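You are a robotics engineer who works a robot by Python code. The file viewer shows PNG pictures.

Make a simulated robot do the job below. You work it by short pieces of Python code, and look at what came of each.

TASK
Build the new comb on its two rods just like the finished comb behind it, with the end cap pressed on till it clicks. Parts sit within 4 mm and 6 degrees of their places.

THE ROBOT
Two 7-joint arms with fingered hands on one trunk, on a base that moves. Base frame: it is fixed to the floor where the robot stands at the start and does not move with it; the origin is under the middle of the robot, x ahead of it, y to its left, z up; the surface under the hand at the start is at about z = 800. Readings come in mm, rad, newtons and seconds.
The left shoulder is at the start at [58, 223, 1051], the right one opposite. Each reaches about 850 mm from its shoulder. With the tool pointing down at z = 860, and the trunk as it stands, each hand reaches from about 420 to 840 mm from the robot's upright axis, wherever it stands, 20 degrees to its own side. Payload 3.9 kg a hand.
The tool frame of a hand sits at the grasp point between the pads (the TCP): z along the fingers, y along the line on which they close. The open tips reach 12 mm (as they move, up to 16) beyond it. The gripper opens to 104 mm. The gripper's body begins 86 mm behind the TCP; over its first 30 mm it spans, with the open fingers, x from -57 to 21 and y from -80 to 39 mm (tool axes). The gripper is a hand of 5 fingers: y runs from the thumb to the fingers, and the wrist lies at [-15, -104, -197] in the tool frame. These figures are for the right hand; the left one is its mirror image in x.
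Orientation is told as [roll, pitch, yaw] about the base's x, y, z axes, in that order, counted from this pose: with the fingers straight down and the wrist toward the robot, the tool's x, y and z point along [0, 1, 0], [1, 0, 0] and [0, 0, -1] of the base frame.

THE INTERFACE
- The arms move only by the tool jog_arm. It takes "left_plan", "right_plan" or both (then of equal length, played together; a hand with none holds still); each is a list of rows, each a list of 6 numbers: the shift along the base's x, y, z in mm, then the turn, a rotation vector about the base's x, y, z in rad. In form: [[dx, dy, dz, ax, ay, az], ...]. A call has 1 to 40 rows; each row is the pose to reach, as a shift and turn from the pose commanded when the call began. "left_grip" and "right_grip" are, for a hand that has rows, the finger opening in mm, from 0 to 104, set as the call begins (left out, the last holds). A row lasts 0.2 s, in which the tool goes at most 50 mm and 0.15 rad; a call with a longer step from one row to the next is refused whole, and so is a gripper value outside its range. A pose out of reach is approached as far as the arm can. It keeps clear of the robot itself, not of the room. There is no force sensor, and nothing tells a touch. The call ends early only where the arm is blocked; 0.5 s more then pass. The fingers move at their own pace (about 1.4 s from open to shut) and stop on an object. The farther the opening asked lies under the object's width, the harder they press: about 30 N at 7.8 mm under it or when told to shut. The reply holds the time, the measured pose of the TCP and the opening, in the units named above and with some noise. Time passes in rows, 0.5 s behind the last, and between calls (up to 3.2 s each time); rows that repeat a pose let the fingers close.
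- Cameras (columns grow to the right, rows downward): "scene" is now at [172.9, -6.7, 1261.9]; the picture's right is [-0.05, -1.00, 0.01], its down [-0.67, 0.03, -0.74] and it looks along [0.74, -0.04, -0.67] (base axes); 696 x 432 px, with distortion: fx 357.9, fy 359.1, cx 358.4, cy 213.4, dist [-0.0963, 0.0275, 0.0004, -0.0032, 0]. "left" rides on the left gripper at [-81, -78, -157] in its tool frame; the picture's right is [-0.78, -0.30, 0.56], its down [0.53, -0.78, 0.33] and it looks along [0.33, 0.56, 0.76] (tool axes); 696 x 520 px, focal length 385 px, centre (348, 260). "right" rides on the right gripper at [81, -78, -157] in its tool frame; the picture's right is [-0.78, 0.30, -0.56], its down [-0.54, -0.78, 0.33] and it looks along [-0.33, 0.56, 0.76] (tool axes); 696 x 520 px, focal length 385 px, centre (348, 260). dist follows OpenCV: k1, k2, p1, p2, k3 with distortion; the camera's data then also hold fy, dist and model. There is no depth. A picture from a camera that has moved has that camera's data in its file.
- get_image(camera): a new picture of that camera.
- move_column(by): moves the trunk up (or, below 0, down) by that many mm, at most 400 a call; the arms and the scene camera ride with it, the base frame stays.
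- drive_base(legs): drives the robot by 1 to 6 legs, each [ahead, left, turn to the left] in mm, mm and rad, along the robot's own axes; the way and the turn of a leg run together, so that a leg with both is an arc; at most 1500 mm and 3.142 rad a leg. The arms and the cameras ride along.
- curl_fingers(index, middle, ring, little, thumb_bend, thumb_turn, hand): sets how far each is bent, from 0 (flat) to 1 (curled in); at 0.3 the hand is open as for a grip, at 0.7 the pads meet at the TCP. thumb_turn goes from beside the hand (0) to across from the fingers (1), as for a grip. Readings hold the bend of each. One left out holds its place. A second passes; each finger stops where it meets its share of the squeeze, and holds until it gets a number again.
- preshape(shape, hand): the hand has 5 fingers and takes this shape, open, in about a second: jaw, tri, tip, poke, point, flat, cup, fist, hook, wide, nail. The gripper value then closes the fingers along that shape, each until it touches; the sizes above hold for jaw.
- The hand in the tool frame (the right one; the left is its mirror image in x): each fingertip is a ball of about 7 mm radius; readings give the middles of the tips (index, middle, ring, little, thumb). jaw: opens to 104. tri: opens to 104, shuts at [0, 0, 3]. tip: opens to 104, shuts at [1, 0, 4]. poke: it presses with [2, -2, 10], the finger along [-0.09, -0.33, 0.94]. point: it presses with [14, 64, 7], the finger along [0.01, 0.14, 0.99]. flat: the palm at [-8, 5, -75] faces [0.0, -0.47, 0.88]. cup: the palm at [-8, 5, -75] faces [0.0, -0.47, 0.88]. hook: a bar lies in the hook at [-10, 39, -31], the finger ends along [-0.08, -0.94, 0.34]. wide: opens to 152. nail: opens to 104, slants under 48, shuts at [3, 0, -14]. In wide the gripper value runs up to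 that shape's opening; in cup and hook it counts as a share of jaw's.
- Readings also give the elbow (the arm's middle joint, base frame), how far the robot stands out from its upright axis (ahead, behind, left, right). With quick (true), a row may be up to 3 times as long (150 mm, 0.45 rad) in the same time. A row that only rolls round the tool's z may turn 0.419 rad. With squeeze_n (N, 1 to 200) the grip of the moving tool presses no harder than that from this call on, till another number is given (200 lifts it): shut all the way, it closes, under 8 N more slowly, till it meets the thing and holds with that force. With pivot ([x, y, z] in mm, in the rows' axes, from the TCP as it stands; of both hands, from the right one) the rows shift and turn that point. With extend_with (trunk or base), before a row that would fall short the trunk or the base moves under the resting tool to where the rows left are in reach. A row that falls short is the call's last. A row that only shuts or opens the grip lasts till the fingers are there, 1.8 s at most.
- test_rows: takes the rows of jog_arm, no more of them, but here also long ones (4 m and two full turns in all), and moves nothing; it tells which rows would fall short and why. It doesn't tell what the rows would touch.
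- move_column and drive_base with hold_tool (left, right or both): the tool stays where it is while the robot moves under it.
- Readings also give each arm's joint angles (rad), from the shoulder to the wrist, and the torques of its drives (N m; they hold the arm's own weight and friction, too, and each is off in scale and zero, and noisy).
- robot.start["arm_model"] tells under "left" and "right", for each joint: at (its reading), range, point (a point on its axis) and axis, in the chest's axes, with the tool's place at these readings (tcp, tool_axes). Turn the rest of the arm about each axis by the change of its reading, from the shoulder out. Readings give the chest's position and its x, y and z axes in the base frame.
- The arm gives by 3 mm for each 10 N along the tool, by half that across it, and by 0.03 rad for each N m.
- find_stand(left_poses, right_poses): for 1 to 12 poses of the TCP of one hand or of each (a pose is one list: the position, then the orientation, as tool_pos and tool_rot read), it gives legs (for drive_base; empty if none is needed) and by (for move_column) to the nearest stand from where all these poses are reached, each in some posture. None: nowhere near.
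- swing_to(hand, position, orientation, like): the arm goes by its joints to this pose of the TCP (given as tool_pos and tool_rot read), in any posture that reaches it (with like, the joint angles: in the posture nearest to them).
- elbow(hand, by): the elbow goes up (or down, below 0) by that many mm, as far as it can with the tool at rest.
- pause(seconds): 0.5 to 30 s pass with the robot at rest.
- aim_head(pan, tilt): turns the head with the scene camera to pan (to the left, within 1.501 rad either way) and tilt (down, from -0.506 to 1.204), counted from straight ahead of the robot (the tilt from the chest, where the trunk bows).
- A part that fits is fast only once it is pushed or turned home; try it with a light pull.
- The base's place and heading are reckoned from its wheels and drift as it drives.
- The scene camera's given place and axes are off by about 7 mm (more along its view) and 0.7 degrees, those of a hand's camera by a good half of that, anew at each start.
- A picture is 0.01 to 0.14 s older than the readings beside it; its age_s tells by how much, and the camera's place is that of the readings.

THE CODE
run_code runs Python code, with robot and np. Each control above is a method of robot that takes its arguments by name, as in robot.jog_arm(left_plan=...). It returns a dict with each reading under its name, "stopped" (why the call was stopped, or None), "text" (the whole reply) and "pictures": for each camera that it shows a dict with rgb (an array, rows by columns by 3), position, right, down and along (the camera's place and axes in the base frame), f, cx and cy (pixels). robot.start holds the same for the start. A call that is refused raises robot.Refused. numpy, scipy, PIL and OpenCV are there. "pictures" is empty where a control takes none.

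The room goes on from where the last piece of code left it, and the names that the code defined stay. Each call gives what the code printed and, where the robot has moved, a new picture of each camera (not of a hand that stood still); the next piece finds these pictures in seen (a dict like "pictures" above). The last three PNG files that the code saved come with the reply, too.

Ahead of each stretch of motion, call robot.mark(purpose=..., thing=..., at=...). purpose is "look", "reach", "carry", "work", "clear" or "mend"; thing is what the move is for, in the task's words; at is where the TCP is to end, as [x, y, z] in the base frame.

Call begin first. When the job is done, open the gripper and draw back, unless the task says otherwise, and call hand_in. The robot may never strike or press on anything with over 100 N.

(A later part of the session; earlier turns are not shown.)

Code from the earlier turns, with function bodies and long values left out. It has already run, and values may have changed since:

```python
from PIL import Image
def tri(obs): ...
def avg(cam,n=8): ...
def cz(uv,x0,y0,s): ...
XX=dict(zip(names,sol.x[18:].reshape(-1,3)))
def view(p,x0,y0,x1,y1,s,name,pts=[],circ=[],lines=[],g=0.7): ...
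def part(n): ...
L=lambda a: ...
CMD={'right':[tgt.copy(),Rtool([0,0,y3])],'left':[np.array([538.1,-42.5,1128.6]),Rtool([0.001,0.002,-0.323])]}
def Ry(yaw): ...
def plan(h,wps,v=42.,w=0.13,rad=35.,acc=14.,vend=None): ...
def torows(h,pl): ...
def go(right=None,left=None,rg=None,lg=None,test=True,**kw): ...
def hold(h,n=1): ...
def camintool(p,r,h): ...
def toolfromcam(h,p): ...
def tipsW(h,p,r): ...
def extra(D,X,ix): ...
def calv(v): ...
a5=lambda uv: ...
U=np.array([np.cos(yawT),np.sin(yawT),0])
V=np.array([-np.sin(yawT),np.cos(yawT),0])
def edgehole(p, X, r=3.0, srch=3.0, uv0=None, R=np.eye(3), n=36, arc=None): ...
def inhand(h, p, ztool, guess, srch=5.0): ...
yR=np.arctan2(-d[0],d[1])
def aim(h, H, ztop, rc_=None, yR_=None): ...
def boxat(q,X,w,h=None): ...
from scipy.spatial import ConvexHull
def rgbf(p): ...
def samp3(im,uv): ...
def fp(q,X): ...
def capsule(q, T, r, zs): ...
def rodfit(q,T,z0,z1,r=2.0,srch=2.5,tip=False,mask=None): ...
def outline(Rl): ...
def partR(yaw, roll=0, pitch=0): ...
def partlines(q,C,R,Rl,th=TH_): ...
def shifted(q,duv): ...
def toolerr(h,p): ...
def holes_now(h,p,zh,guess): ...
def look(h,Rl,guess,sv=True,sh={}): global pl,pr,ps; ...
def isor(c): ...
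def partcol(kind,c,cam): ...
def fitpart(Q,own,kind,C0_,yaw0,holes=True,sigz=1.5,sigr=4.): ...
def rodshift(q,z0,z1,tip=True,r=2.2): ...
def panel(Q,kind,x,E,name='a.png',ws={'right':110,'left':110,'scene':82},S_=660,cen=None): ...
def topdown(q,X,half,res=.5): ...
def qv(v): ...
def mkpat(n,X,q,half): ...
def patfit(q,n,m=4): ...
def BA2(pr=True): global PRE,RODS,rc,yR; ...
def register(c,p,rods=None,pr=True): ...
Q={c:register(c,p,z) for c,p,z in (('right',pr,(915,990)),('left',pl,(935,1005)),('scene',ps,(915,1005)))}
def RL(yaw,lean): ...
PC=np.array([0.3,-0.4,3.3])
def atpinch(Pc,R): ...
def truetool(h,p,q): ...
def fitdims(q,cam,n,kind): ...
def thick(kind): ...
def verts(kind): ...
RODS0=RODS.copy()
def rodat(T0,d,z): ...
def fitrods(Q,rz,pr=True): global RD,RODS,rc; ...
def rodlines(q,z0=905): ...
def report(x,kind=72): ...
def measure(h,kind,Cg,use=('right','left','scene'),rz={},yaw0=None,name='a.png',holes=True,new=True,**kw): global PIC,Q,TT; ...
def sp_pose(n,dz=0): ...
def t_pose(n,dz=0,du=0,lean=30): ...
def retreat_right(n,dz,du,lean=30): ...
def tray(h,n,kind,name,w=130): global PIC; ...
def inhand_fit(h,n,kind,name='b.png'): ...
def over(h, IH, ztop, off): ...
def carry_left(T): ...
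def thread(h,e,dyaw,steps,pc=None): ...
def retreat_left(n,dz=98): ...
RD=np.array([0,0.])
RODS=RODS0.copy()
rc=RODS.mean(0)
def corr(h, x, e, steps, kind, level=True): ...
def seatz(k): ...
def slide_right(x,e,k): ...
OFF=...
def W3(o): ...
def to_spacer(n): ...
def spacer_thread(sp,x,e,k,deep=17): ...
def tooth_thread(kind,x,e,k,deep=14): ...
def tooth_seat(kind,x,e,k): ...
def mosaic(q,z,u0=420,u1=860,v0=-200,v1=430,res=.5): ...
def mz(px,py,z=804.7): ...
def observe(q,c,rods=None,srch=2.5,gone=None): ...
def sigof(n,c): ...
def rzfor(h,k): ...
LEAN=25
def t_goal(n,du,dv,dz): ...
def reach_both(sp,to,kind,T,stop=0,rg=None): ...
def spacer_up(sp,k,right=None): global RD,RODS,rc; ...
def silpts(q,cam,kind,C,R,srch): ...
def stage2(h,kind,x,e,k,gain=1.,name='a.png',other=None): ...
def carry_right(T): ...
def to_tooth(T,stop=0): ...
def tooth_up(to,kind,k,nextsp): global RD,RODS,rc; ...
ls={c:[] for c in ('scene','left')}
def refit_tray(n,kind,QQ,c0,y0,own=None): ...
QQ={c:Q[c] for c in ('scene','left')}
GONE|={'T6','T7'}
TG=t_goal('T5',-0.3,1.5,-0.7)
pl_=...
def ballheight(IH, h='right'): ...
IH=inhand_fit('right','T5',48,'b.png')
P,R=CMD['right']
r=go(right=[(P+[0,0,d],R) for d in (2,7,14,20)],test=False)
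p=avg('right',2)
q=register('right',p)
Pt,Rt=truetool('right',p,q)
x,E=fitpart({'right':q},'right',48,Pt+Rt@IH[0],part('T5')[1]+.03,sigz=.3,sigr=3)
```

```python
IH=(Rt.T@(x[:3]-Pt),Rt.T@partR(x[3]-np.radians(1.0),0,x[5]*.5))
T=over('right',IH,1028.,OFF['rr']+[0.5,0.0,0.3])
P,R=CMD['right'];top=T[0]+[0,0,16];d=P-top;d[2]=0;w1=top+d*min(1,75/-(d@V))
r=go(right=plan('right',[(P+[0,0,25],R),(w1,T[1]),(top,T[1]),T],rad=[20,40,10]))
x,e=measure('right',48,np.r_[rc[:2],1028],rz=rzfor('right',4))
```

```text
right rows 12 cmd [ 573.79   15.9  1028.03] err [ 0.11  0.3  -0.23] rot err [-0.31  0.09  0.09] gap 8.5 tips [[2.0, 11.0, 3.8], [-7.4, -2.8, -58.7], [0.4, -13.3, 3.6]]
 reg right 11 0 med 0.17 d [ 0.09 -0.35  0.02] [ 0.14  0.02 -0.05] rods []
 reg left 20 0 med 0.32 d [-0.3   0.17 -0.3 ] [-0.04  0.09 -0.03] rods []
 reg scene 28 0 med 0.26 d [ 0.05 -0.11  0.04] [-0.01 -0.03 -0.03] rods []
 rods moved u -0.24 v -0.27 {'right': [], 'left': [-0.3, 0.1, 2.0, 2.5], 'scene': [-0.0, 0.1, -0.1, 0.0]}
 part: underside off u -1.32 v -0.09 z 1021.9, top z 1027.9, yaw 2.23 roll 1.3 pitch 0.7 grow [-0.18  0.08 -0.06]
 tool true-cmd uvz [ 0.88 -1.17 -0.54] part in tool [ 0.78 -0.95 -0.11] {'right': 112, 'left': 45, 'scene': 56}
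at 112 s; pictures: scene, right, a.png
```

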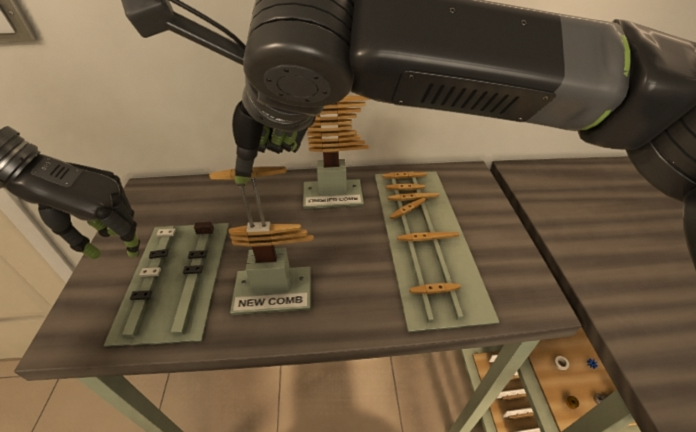

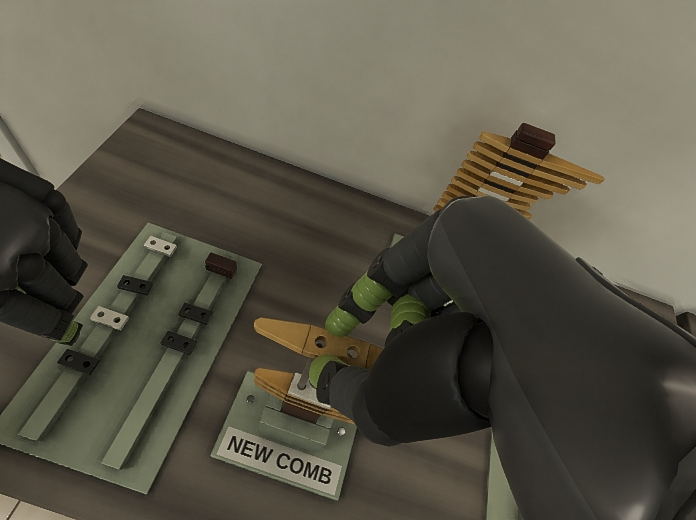

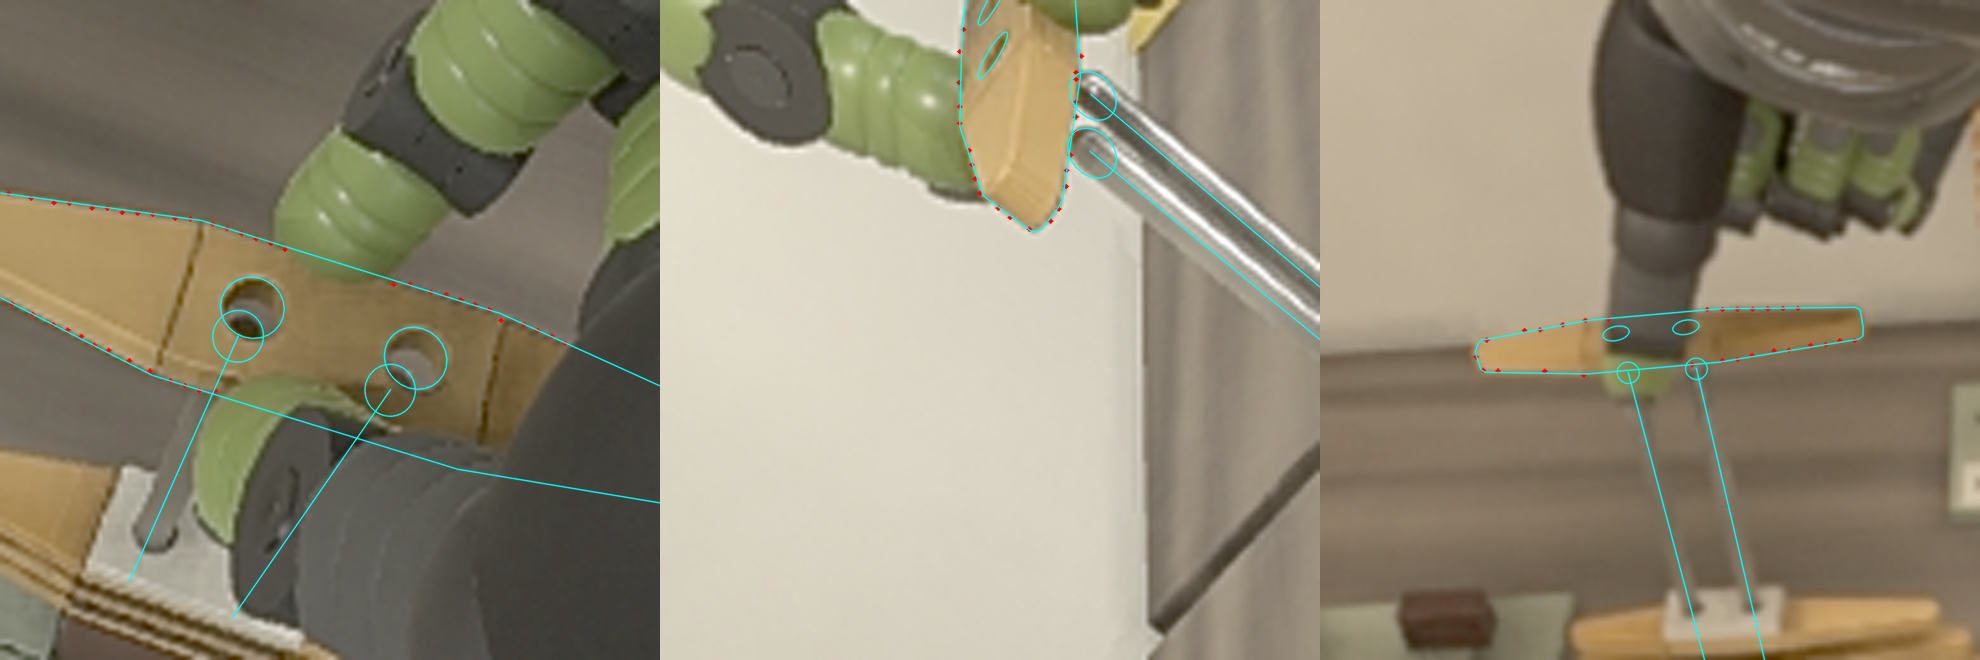

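```python
x,e=stage2('right',48,x,e,4)
print(x,e)
```

```text
right rows 3 cmd [ 575.01   15.55 1025.54] err [-1.21  0.75  0.26] rot err [-0.12  0.18 -0.03] gap 8.5 tips [[2.0, 11.0, 3.8], [-7.4, -2.8, -58.7], [0.4, -13.3, 3.6]]
 reg right 11 0 med 0.21 d [ 0.3  -0.13  0.11] [0.09 0.15 0.04] rods []
 reg left 20 0 med 0.30 d [-0.3   0.17 -0.21] [-0.02  0.09 -0.  ] rods []
 reg scene 28 0 med 0.20 d [ 0.09 -0.11  0.06] [-0.   -0.02 -0.03] rods []
 rods moved u -0.36 v -0.49 {'right': [], 'left': [-0.1, 0.1, 0.5, -0.3], 'scene': [0.1, -0.3, 0.2, -0.0]}
 part: underside off u -0.38 v 2.19 z 1019.6, top z 1025.6, yaw -0.32 roll 2.2 pitch -0.1 grow [-0.16  0.08 -0.02]
 tool true-cmd uvz [ 0.36  0.9  -0.16] part in tool [ 0.57 -0.8   0.05] {'right': 112, 'left': 56, 'scene': 61}
[ 575.05   17.1  1025.56   -0.29    0.04   -0.     -0.16    0.08   -0.02] [0.25 2.21 0.  ]
at 113 s; pictures: scene, a.png
```

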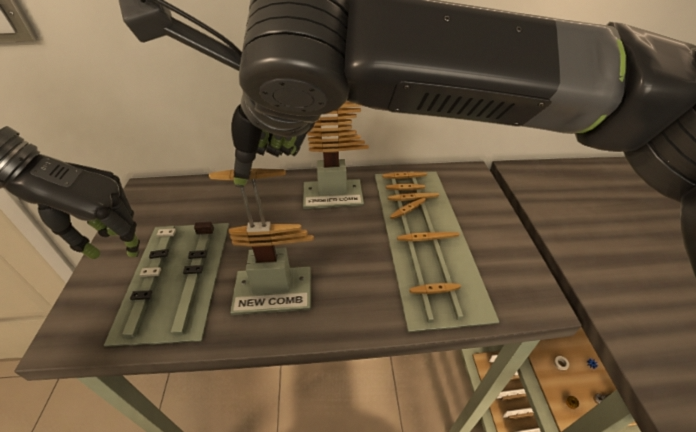

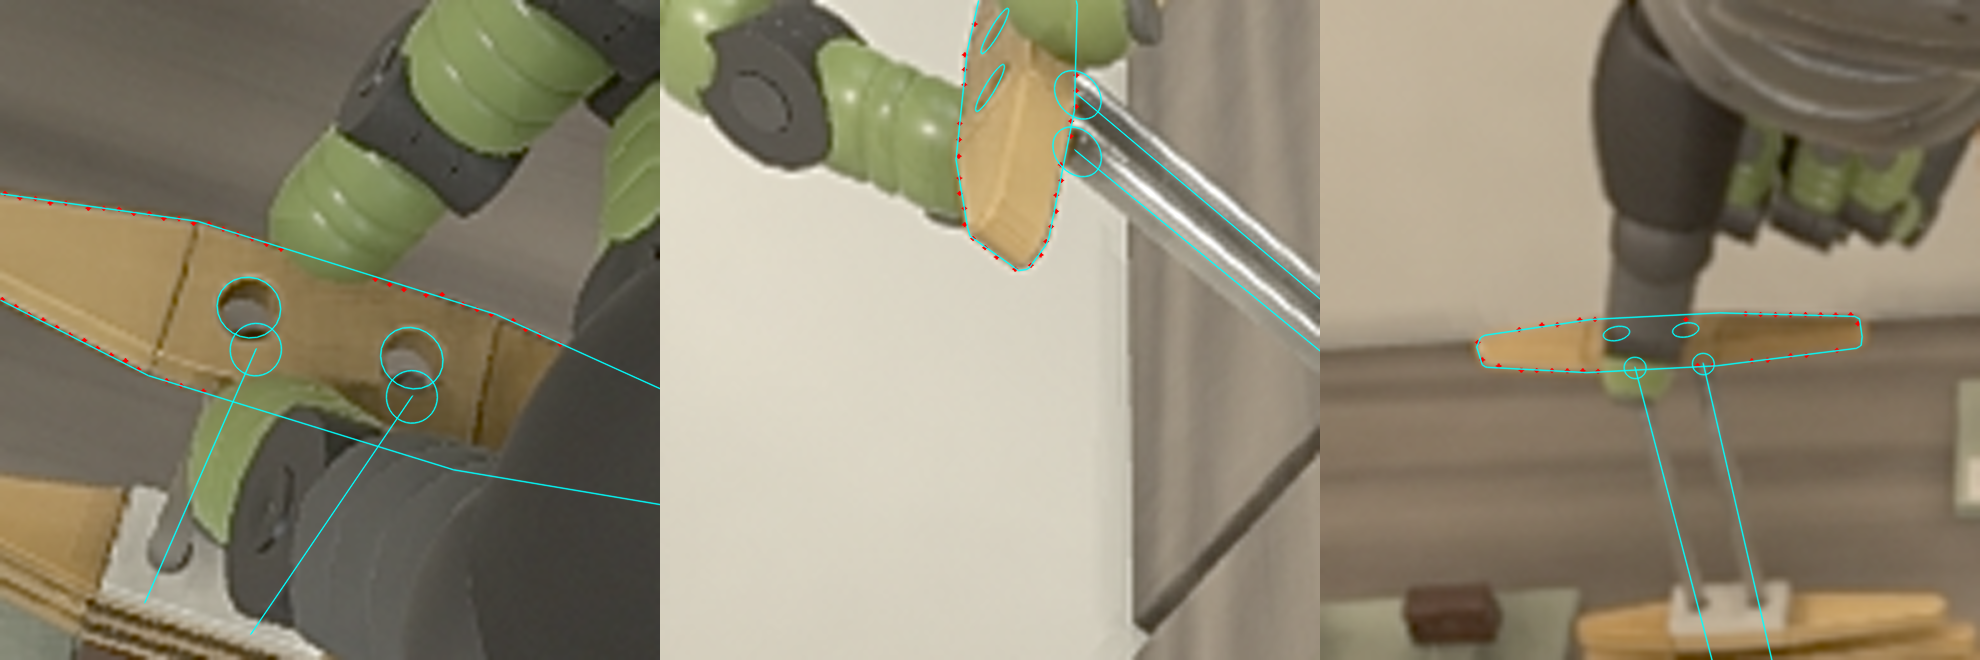

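```python
import inspect
x,e=stage2('right',48,x,e,4,0.85)
print(x,e)
```

```text
right rows 3 cmd [ 574.7    13.72 1025.39] err [0.3  0.28 0.01] rot err [-0.07  0.16  0.04] gap 8.5 tips [[2.0, 11.0, 3.8], [-7.4, -2.8, -58.7], [0.4, -13.3, 3.6]]
 reg right 11 0 med 0.22 d [-0.31 -0.08  1.5 ] [ 0.12 -0.01  0.01] rods []
 reg left 20 0 med 0.35 d [-0.38  0.31 -0.2 ] [-0.    0.1  -0.02] rods []
 reg scene 28 0 med 0.23 d [ 0.13 -0.16  0.03] [-0.   -0.02 -0.03] rods []
 rods moved u -0.26 v -0.32 {'right': [], 'left': [-0.2, 0.1, 2.5, 2.6], 'scene': [0.0, 0.1, 0.4, -0.8]}
 part: underside off u 0.44 v -0.49 z 1018.8, top z 1024.8, yaw 0.20 roll 0.7 pitch -0.0 grow [-0.18  0.06  0.03]
 tool true-cmd uvz [ 0.92  0.12 -0.72] part in tool [ 0.66 -0.82  0.15] {'right': 114, 'left': 58, 'scene': 52}
[ 575.08   14.48 1024.77   -0.28    0.01   -0.     -0.18    0.06    0.03] [ 0.28 -0.59  0.  ]
at 114 s; pictures: scene, a.png
```

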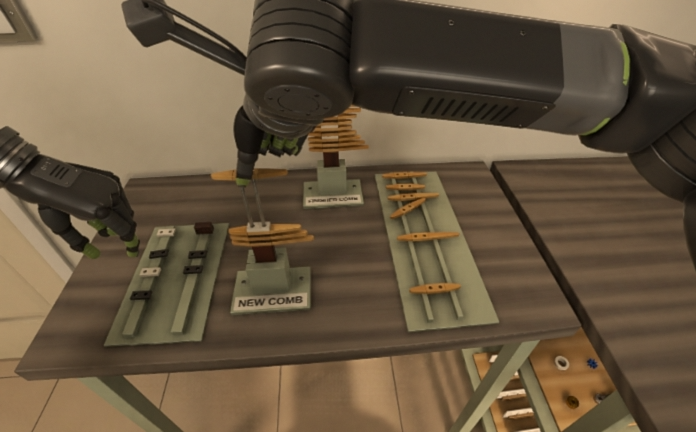

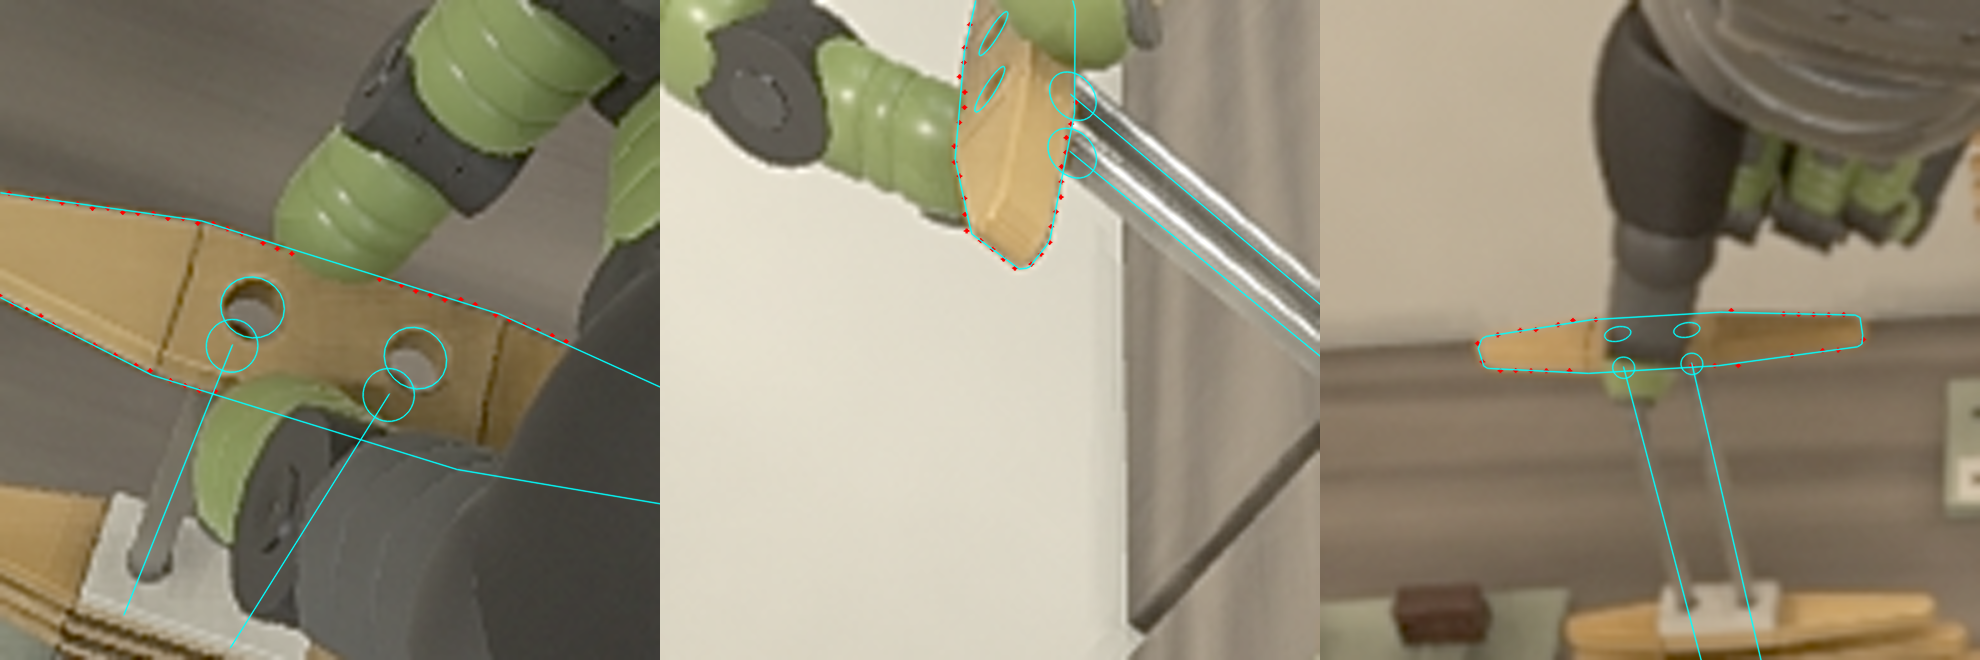

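```python
ok,x,e=tooth_thread(48,x,e,4)
if ok: x,e=tooth_seat(48,x,e,4)
```

```text
right rows 7 cmd [ 574.46   14.15 1011.39] err [0.04 0.95 1.31] rot err [-0.16  0.16  0.18] gap 7.6 tips [[2.0, 11.0, 3.8], [-7.4, -2.8, -58.7], [1.3, -13.2, 3.1]]
 reg right 13 0 med 0.27 d [0.1  0.13 0.61] [0.04 0.12 0.02] rods []
 reg left 20 0 med 0.38 d [-0.35  0.2  -0.21] [-0.03  0.09 -0.02] rods []
 reg scene 28 0 med 0.18 d [ 0.08 -0.13 -0.02] [-0.01 -0.02 -0.02] rods []
 rods moved u -0.47 v -0.22 {'right': [], 'left': [-1.5, -0.1, 2.2, 2.0], 'scene': [0.3, -0.5, 0.0, 0.2]}
 part: underside off u 0.12 v 0.95 z 1005.5, top z 1011.5, yaw -1.68 roll -0.3 pitch -0.7 grow [-0.1  -0.08  0.07]
 tool true-cmd uvz [0.54 1.18 0.57] part in tool [ 0.52 -0.71  0.68] {'right': 107, 'left': 43, 'scene': 60}
threaded True
right rows 7 cmd [574.29  12.35 943.57] err [0.31 0.25 1.43] rot err [-0.16  0.16  0.18] gap 7.6 tips [[2.0, 11.0, 3.8], [-7.4, -2.8, -58.7], [1.3, -13.2, 3.1]]
right rows 1 cmd [574.29  12.35 943.57] err [0.21 0.15 1.73] rot err [-0.16  0.16  0.18] gap 17.3 tips [[0.7, 16.7, 4.0], [-9.5, -4.6, -50.1], [-0.3, -18.3, 3.2]]
 reg right 21 0 med 0.38 d [ 0.34 -0.21 -0.24] [0.07 0.03 0.01] rods []
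 reg left 20 0 med 0.45 d [-0.3   0.19 -0.22] [-0.03  0.09 -0.02] rods []
 reg scene 17 0 med 0.20 d [ 0.   -0.05  0.03] [ 0.   -0.01 -0.04] rods []
 rods moved u -0.21 v -0.26 {'right': [0.0, 0.0, -0.3, 0.1], 'left': [-0.6, -0.0, 2.2, 2.0], 'scene': [-2.1, -2.7, -2.7, -2.7]}
 part: underside off u 0.13 v 0.45 z 937.0, top z 943.0, yaw -0.71 roll -0.3 pitch -0.5 grow [ 0.   -0.09  0.07]
 tool true-cmd uvz [0.97 0.79 0.87] part in tool [ 1.68 -1.32  2.3 ] {'right': 106, 'left': 44, 'scene': 25}
at 119 s; pictures: scene, right, b.png, c.png
```

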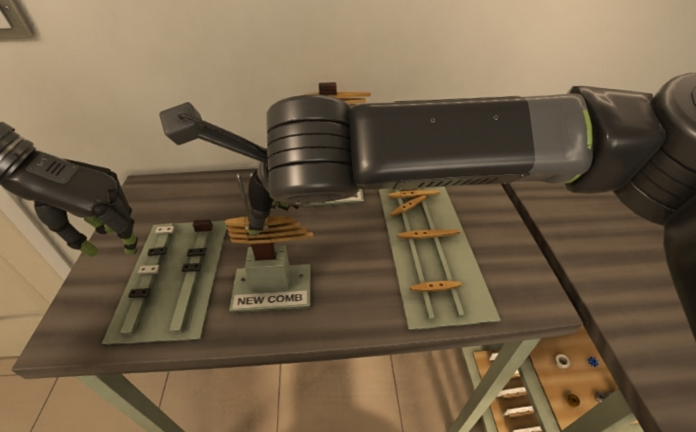

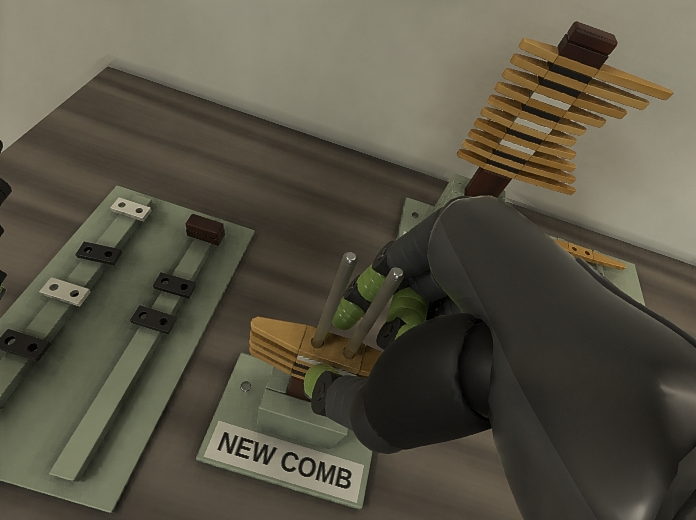

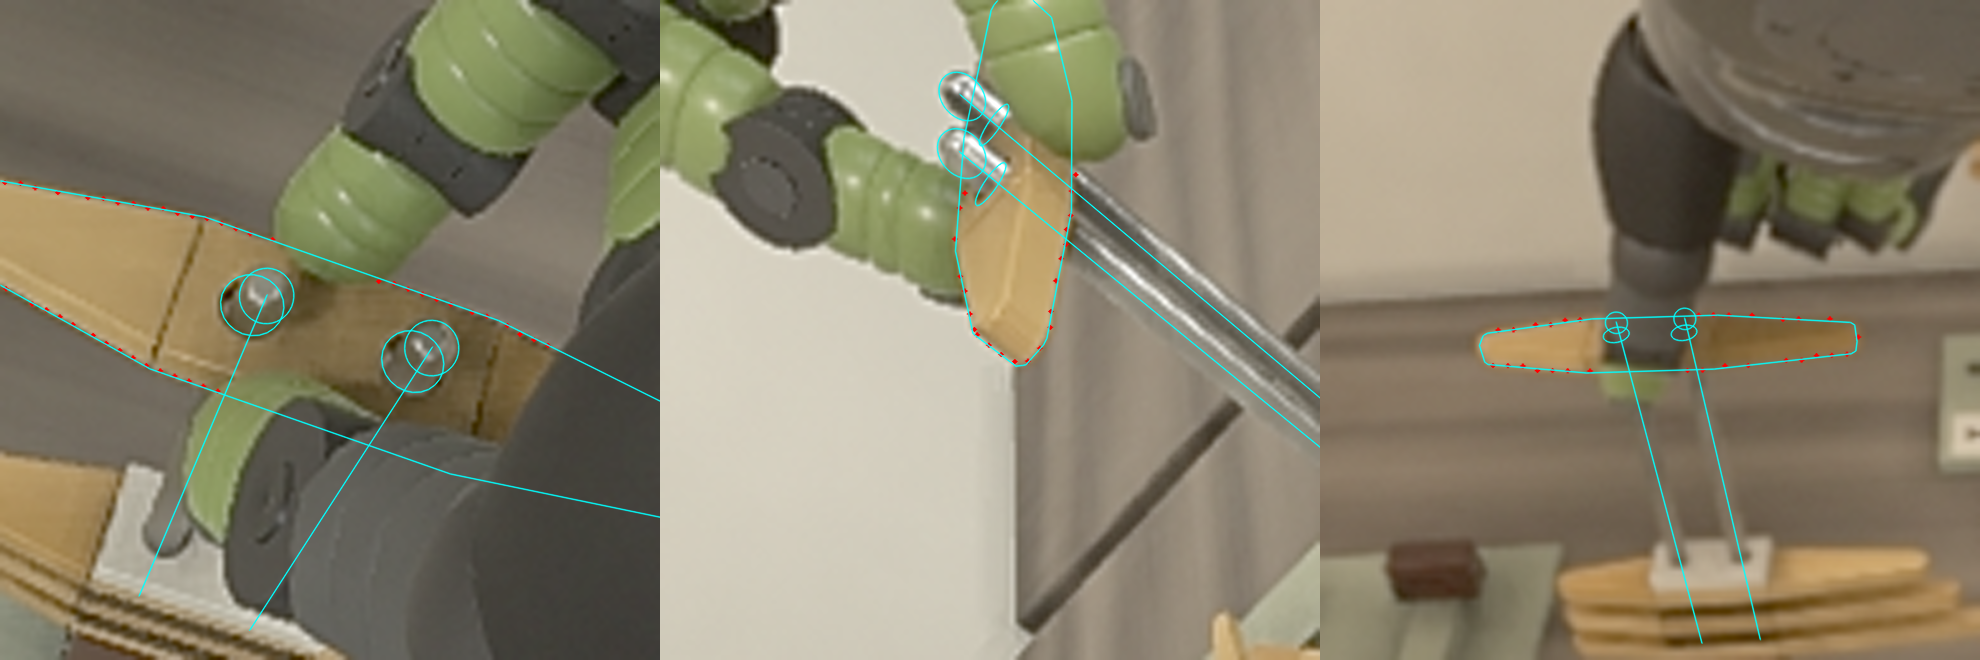

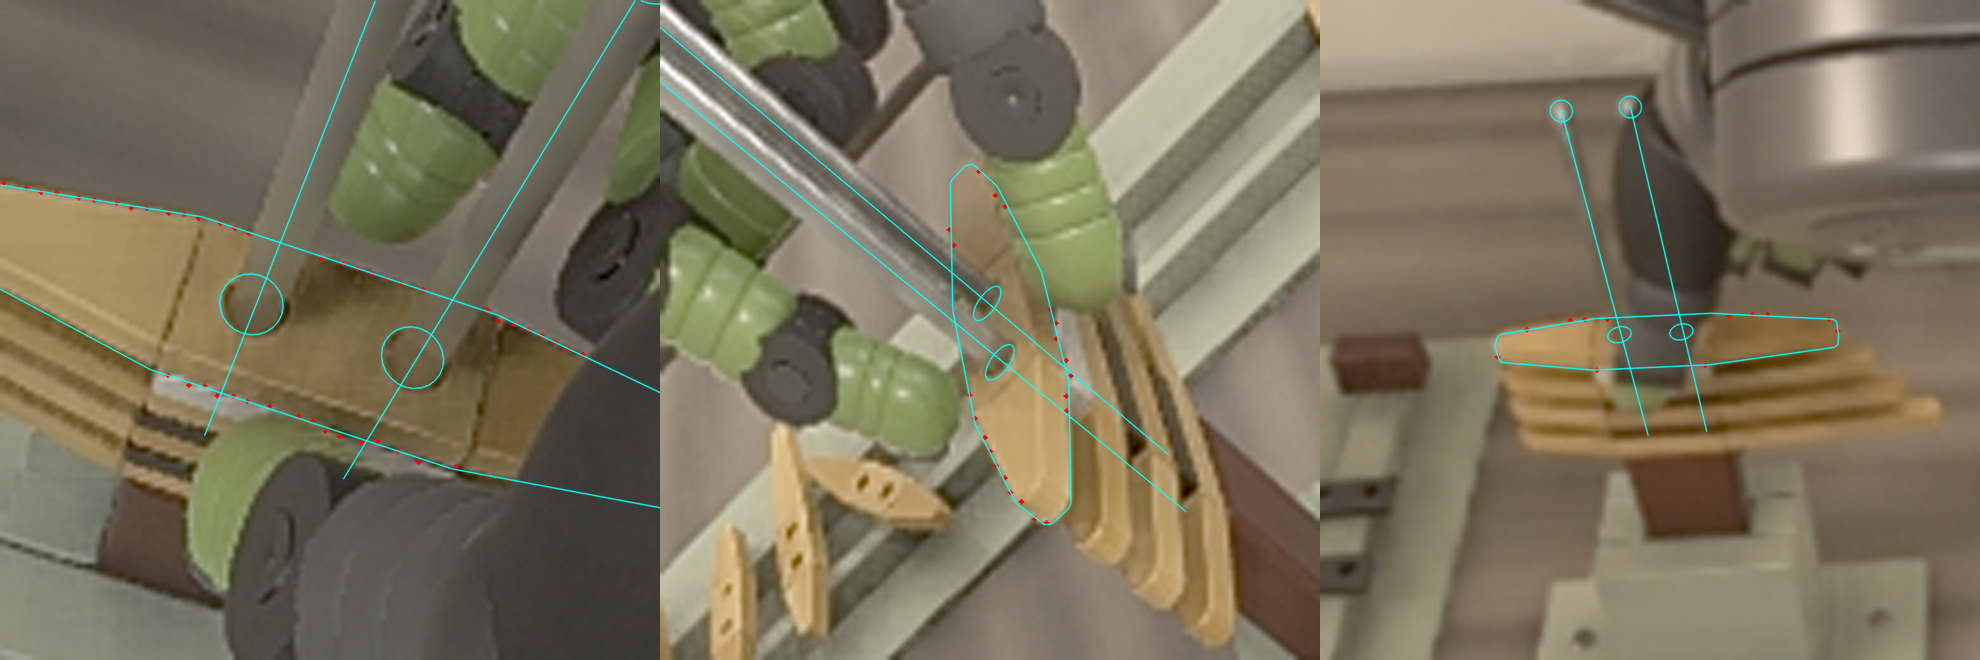

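```python
for n in sorted(set(k[:2] for k in XX if k[0] in 'TBW' and k[1].isdigit())):
    try:
        c,y=part(n);print(n,n in GONE,np.round([c@U,c@V,c[2]],1),round(np.degrees(y-yR),1))
    except Exception as ex: print(n,ex)
print(OFF,PC,LEAN)
```

```text
B1 False [616.8 373.5 821.2] 6.5
B2 False [532.8 376.1 821.2] -0.4
B3 True [497.1 373.4 821.2] 0.1
B4 False [610.  305.7 821.2] 1.9
B5 False [576.6 302.2 821.2] 0.7
B6 True [490.2 305.8 821.2] 11.9
T0 True [471.3 -76.  821.7] -0.3
T1 False [507.6 -76.1 821.8] -0.4
T2 True [540.1 -72.9 821.7] -1.6
T3 True [575.3 -90.3 821.8] 0.5
T4 False [617.  -76.5 821.8] -0.1
T5 True [658.4 -92.3 821.7] -0.6
T6 True [691.6 -67.  821.8] 31.0
T7 True [727.4 -76.9 821.8] 1.5
T8 False [758.5 -78.7 821.8] -3.8
T9 False [798.9 -77.1 821.7] 0.1
W1 False [667.6 375.5 821.2] -0.3
W2 False [577.8 375.9 821.2] -0.4
W3 True [537.4 307.3 821.2] -0.6
{'rt': array([ 0.1, -0.2, -0.2]), 'lt': array([ 0.1, -1.8,  0. ]), 'rr': array([ 1.5 , -0.55, -0.3 ]), 'lr': array([-0.8, -0.7, -1.7])} [ 0.3 -0.4  3.3] 25
at 119 s; pictures: none, as the robot has not moved
```

```python
OFF['rt']=np.array([1.0,0.3,-0.3])
TG=t_goal('T1',0,0,-0.7)
etl,etr=reach_both('B2','T1',40,TG)
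```

```text
right rows 13 cmd [ 464.69 -217.24  821.23] err [ 0.91  0.24 -0.83] rot err [-0.02  0.01 -0.22] gap 17.3 tips [[0.7, 16.7, 4.0], [-9.2, -2.4, -47.1], [-0.3, -18.3, 3.2]]
left rows 13 cmd [617.26 212.72 821.9 ] err [-1.36 -1.42 -1.8 ] rot err [-0.52 -0.14 -0.05] gap 38.4 tips [[-0.2, 25.9, 3.3], [8.7, -3.7, -47.8], [0.4, -26.9, 3.3]]
 reg left 19 0 med 0.48 d [-0.04 -0.21 -0.8 ] [-0.02 -0.06 -0.06] rods []
  left tool true-cmd uvz [ 0.32 -1.2  -0.69] part mid in tool [-0.33  0.14  2.51]
 reg right 15 0 med 0.39 d [-1.54 -0.23 -0.23] [ 0.02 -0.2   0.1 ] rods []
  right tool true-cmd uvz [ 0.68  0.71 -0.47] part mid in tool [ 0.29 -0.09  2.34]
at 122 s; pictures: scene, right, left, c.png
```

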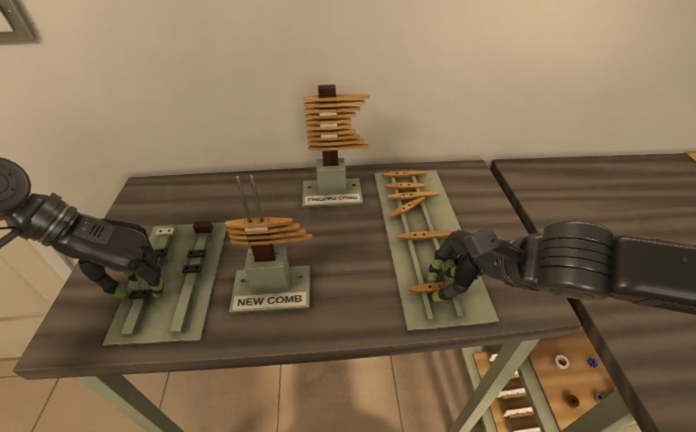

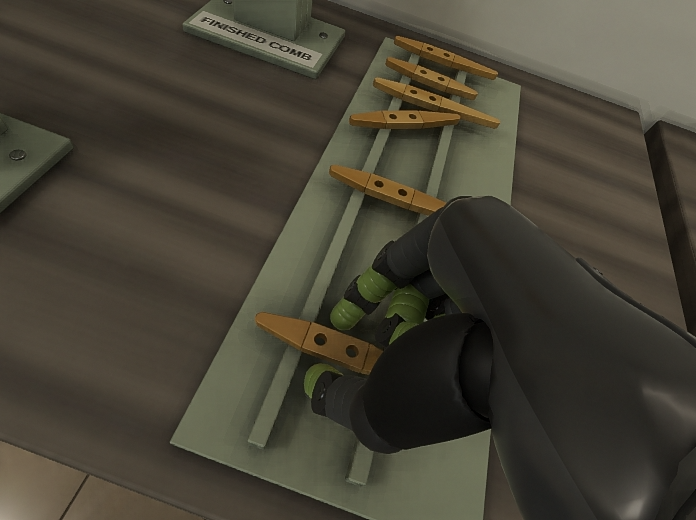

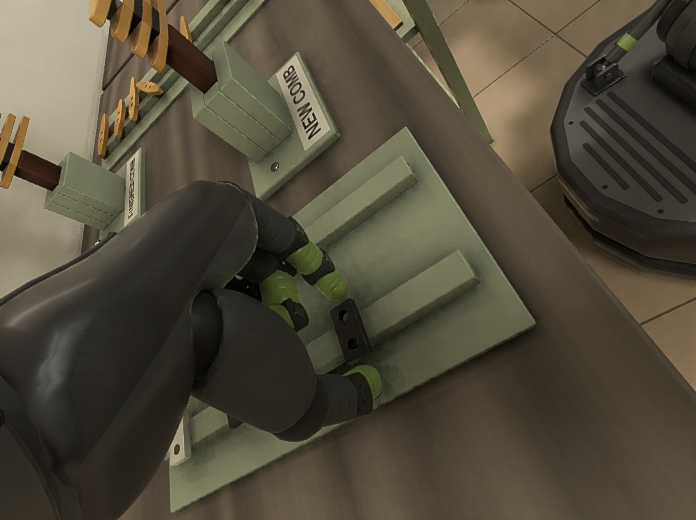

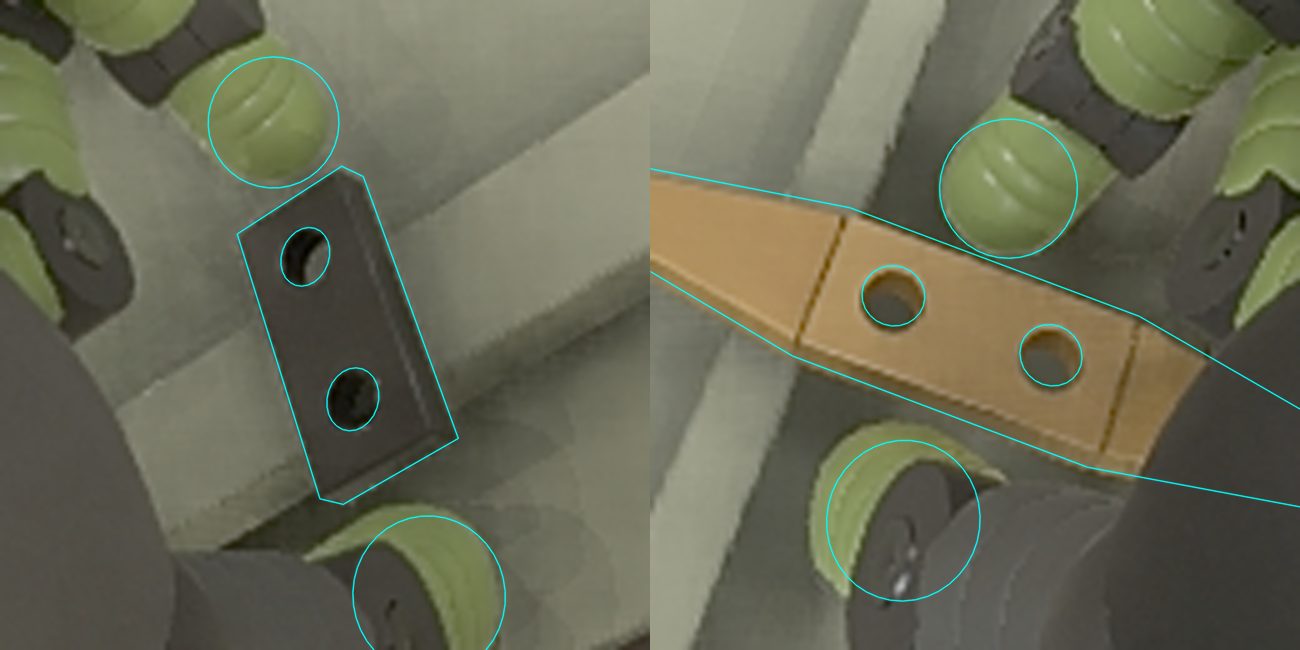

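```python
x,e=spacer_up('B2',4)
x,e=stage2('left','B',x,e,4,0.85)
print(e)
```

```text
left rows 1 cmd [617.26 212.72 821.9 ] err [-1.36 -1.42 -1.8 ] rot err [-0.52 -0.14 -0.05] gap 25.0 tips [[-1.3, 19.8, 3.4], [9.1, -3.5, -52.1], [0.4, -20.5, 2.9]]
 reg left 18 0 med 0.47 d [-0.1  -0.25 -0.88] [-0.02 -0.06 -0.05] rods []
 in hand [-0.11 -0.04  0.04] moved [ 0.2   0.17 -0.02] yaw -0.85 roll,pitch [ 0.36 -1.02]
left rows 11 cmd [ 575.74   15.46 1027.74] err [-0.24 -2.46 -0.84] rot err [ 0.09  0.04 -0.45] gap 24.5 tips [[0.1, 19.0, 3.8], [8.7, -2.2, -58.3], [0.4, -20.5, 2.9]]
 reg left 10 0 med 0.31 d [0.31 0.25 0.56] [-0.15  0.05 -0.04] rods []
 reg scene 27 0 med 0.14 d [ 0.01 -0.06 -0.03] [-0.01 -0.01 -0.01] rods []
 rods moved u -0.62 v -0.25 {'left': [0.2, -0.1, 0.3, -0.3], 'scene': [0.1, -0.0, 0.3, -0.0]}
 part: underside off u 1.23 v 0.06 z 1021.6, top z 1026.6, yaw 1.27 roll 3.9 pitch 1.4 grow [0.09 1.04]
 tool true-cmd uvz [ 0.57 -1.65 -0.63] part in tool [-0.23 -1.29  0.49] {'left': 11, 'scene': 18}
left rows 3 cmd [ 574.73   15.71 1025.52] err [-1.23 -0.31 -0.82] rot err [ 0.06 -0.07 -0.16] gap 25.5 tips [[-0.4, 17.7, 4.5], [8.7, -2.2, -58.3], [1.7, -22.9, 3.2]]
 reg left 12 0 med 0.57 d [1.12 0.43 0.52] [-0.01  0.12 -0.11] rods []
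 reg scene 27 0 med 0.16 d [ 0.04 -0.09 -0.1 ] [-0.01 -0.01 -0.01] rods []
 rods moved u -0.45 v -0.12 {'left': [0.1, 0.0, 0.1, -0.2], 'scene': [0.1, -0.1, 0.2, -0.2]}
 part: underside off u -0.32 v 1.07 z 1021.0, top z 1026.0, yaw -3.26 roll 0.1 pitch -1.1 grow [-0.14  0.04]
 tool true-cmd uvz [-0.87 -1.09 -0.98] part in tool [ 0.51 -1.67 -1.41] {'left': 75, 'scene': 39}
[-0.01  1.12  0.  ]
at 128 s; pictures: scene, left, a.png
```

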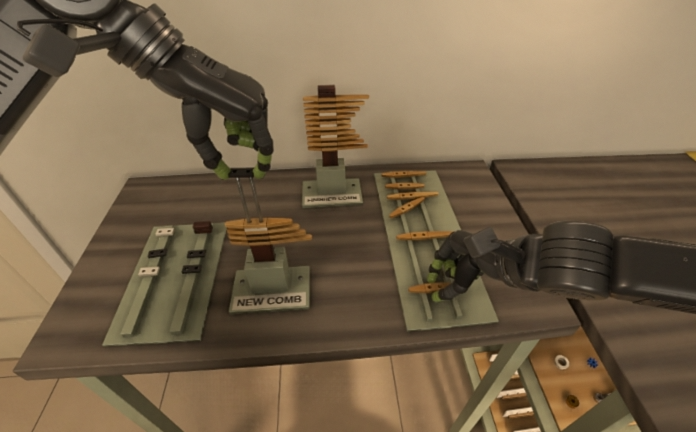

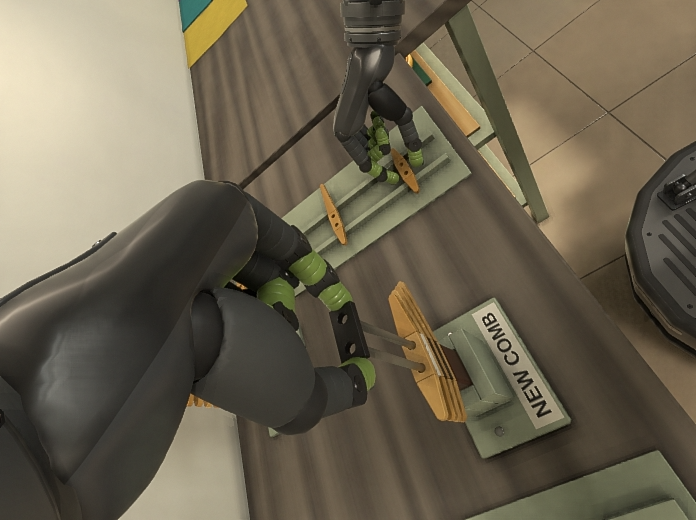

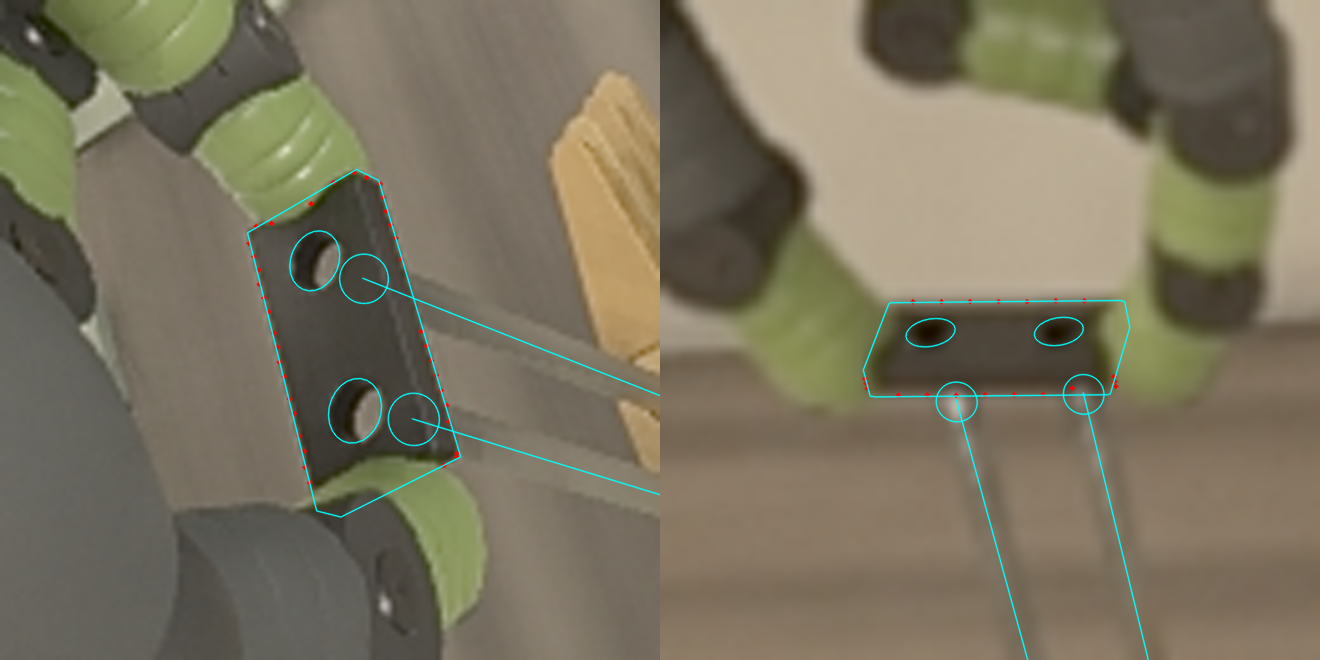

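```python
ok=spacer_thread('B2',x,e*1.15,4,deep=18)
```

```text
left rows 7 cmd [ 574.78   14.82 1007.52] err [-0.98 -0.52 -2.12] rot err [ 0.02 -0.47 -0.44] gap 24.8 tips [[-0.4, 17.7, 4.5], [8.7, -2.2, -58.3], [0.5, -22.3, 3.4]]
 reg left 10 0 med 0.41 d [ 0.34 -0.4  -0.1 ] [ 0.06  0.13 -0.1 ] rods []
 reg scene 27 0 med 0.15 d [ 0.03 -0.1  -0.08] [-0.   -0.01 -0.01] rods []
 rods moved u -0.87 v -0.15 {'left': [-0.0, 0.1, 0.1, -0.1], 'scene': [0.1, -0.0, 0.2, -0.1]}
 part: underside off u -0.50 v 0.22 z 1002.4, top z 1007.4, yaw 3.58 roll 3.3 pitch -2.5 grow [-0.02  0.11]
 tool true-cmd uvz [-0.12 -1.26 -1.53] part in tool [-0.67 -1.74 -1.4 ] {'left': 64, 'scene': 27}
threaded True
at 129 s; pictures: scene, left, b.png
```

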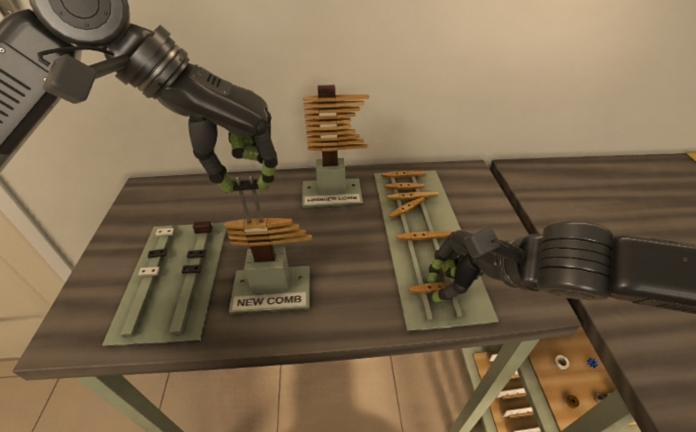

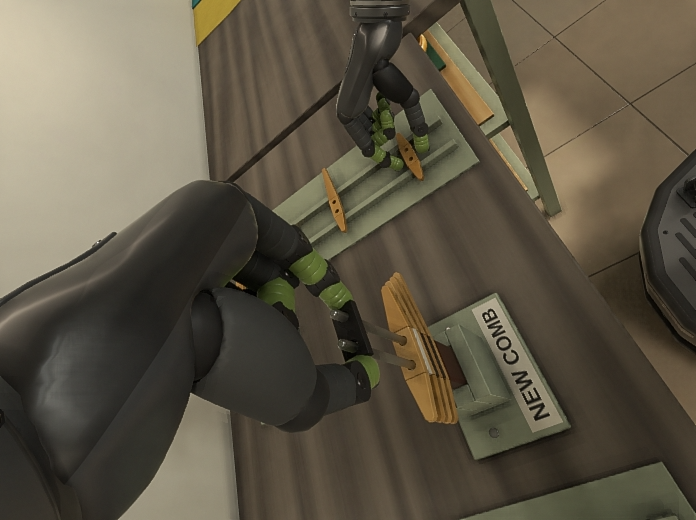

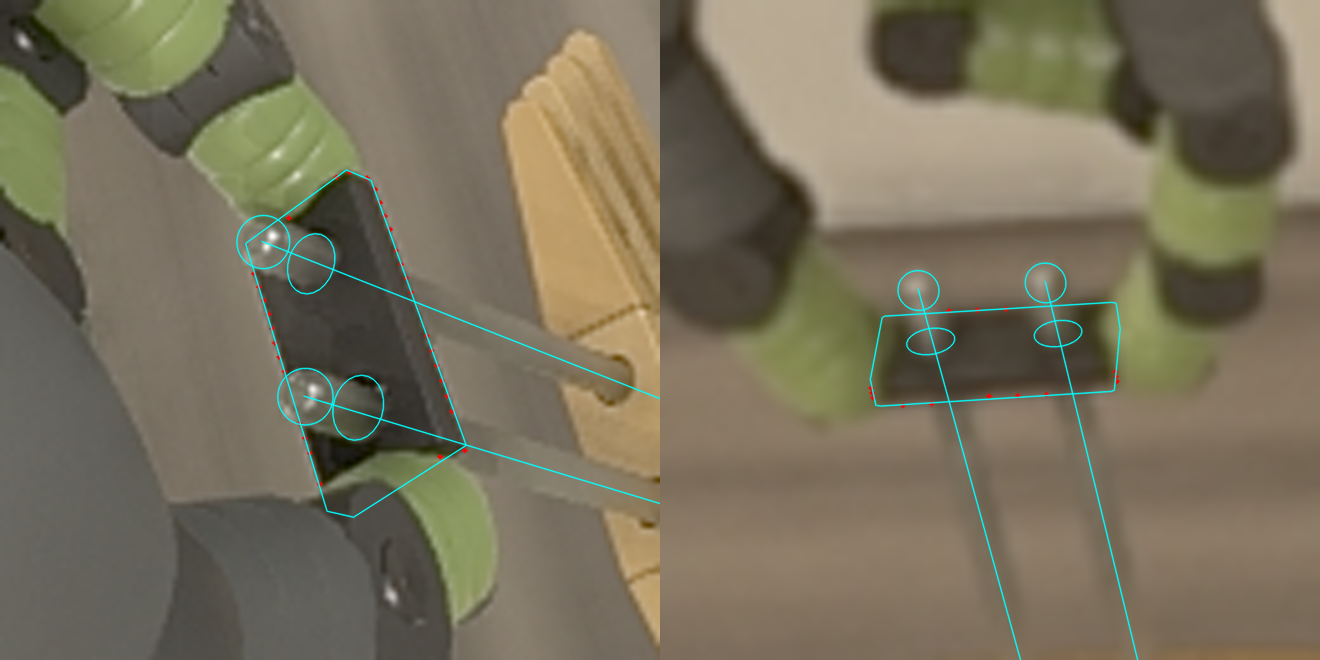

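```python
def tooth_pinch(to,kind,k,sq=8):
    robot.mark(purpose="clear",thing=f"spacer {k-1}: let it slide down; pinch tooth {k}",at=L(CMD['left'][0]+[0,0,35]))
    r=go(left=hold('left'),lg=38,right=hold('right'),rg=0,squeeze_n=sq,test=False);GONE.add(to)
    if not 7<r['right_finger_gap']<14: raise RuntimeError('grip?')
    IH=inhand_fit('right',to,kind,'b.png');print('ballheight',ballheight(IH))
    p=avg('scene',2);q=register('scene',p,pr=False);p2=avg('left',1);q2=register('left',p2,pr=False);C=np.r_[rc[:2],seatz(k-1)+5]
    ims=[]
    for qq,w,s in ((q,100,6),(q2,150,4)):
        uv=fp(qq,C+verts('B')@partR(yR).T);hv=ConvexHull(uv).vertices;ims.append(view(qq,*boxat(qq,C+[0,0,15],w),s,None,lines=[uv[np.r_[hv,hv[0]]]]))
    Image.fromarray(np.hstack(ims)).save('c.png')
    return IH
def tooth_carry(IH,kind,k,nextsp):
    global RD,RODS,rc
    assert np.abs(IH[0]-[1.,-.5,.5]).max()<3.8 and ballheight(IH)<-2.1
    RD=-0.35*U[:2]-0.3*V[:2];RODS=np.array([rodat(T,RD,T[2]) for T in RODS0]);rc=RODS.mean(0)
    T=over('right',IH,1028.,OFF['rr']+[-0.3,0.5,0])
    robot.mark(purpose="carry",thing=f"tooth {k}",at=L(np.r_[T[0][:2],seatz(k)]))
    r=go(right=carry_right(T),left=retreat_left(nextsp))
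    if r['right_finger_gap']<5: raise RuntimeError('empty hand')
    return measure('right',kind,np.r_[rc[:2],1028],rz=rzfor('right',k))
IH=tooth_pinch('T1',40,5)
```

```text
right rows 1 cmd [ 464.69 -217.24  821.23] err [ 0.31 -1.16  0.27] rot err [-0.02  0.01 -0.22] gap 7.6 tips [[1.2, 11.2, 4.0], [-7.6, -3.0, -54.7], [-0.3, -11.7, 3.0]]
left rows 1 cmd [ 574.78   14.82 1007.52] err [-0.88 -0.52 -1.82] rot err [ 0.02 -0.47 -0.44] gap 37.8 tips [[0.0, 26.2, 4.1], [9.4, -4.1, -47.5], [0.3, -26.7, 2.9]]
 reg right 13 0 med 0.36 d [-1.46  1.    0.93] [0.12 0.01 0.12] rods []
 in hand [ 1.92 -0.32 -0.31] moved [-0.37 -0.06 -0.  ] yaw 4.24 roll,pitch [ 1.07 -0.53]
ballheight -3.5413240203647844
at 131 s; pictures: scene, right, left, b.png, c.png
```

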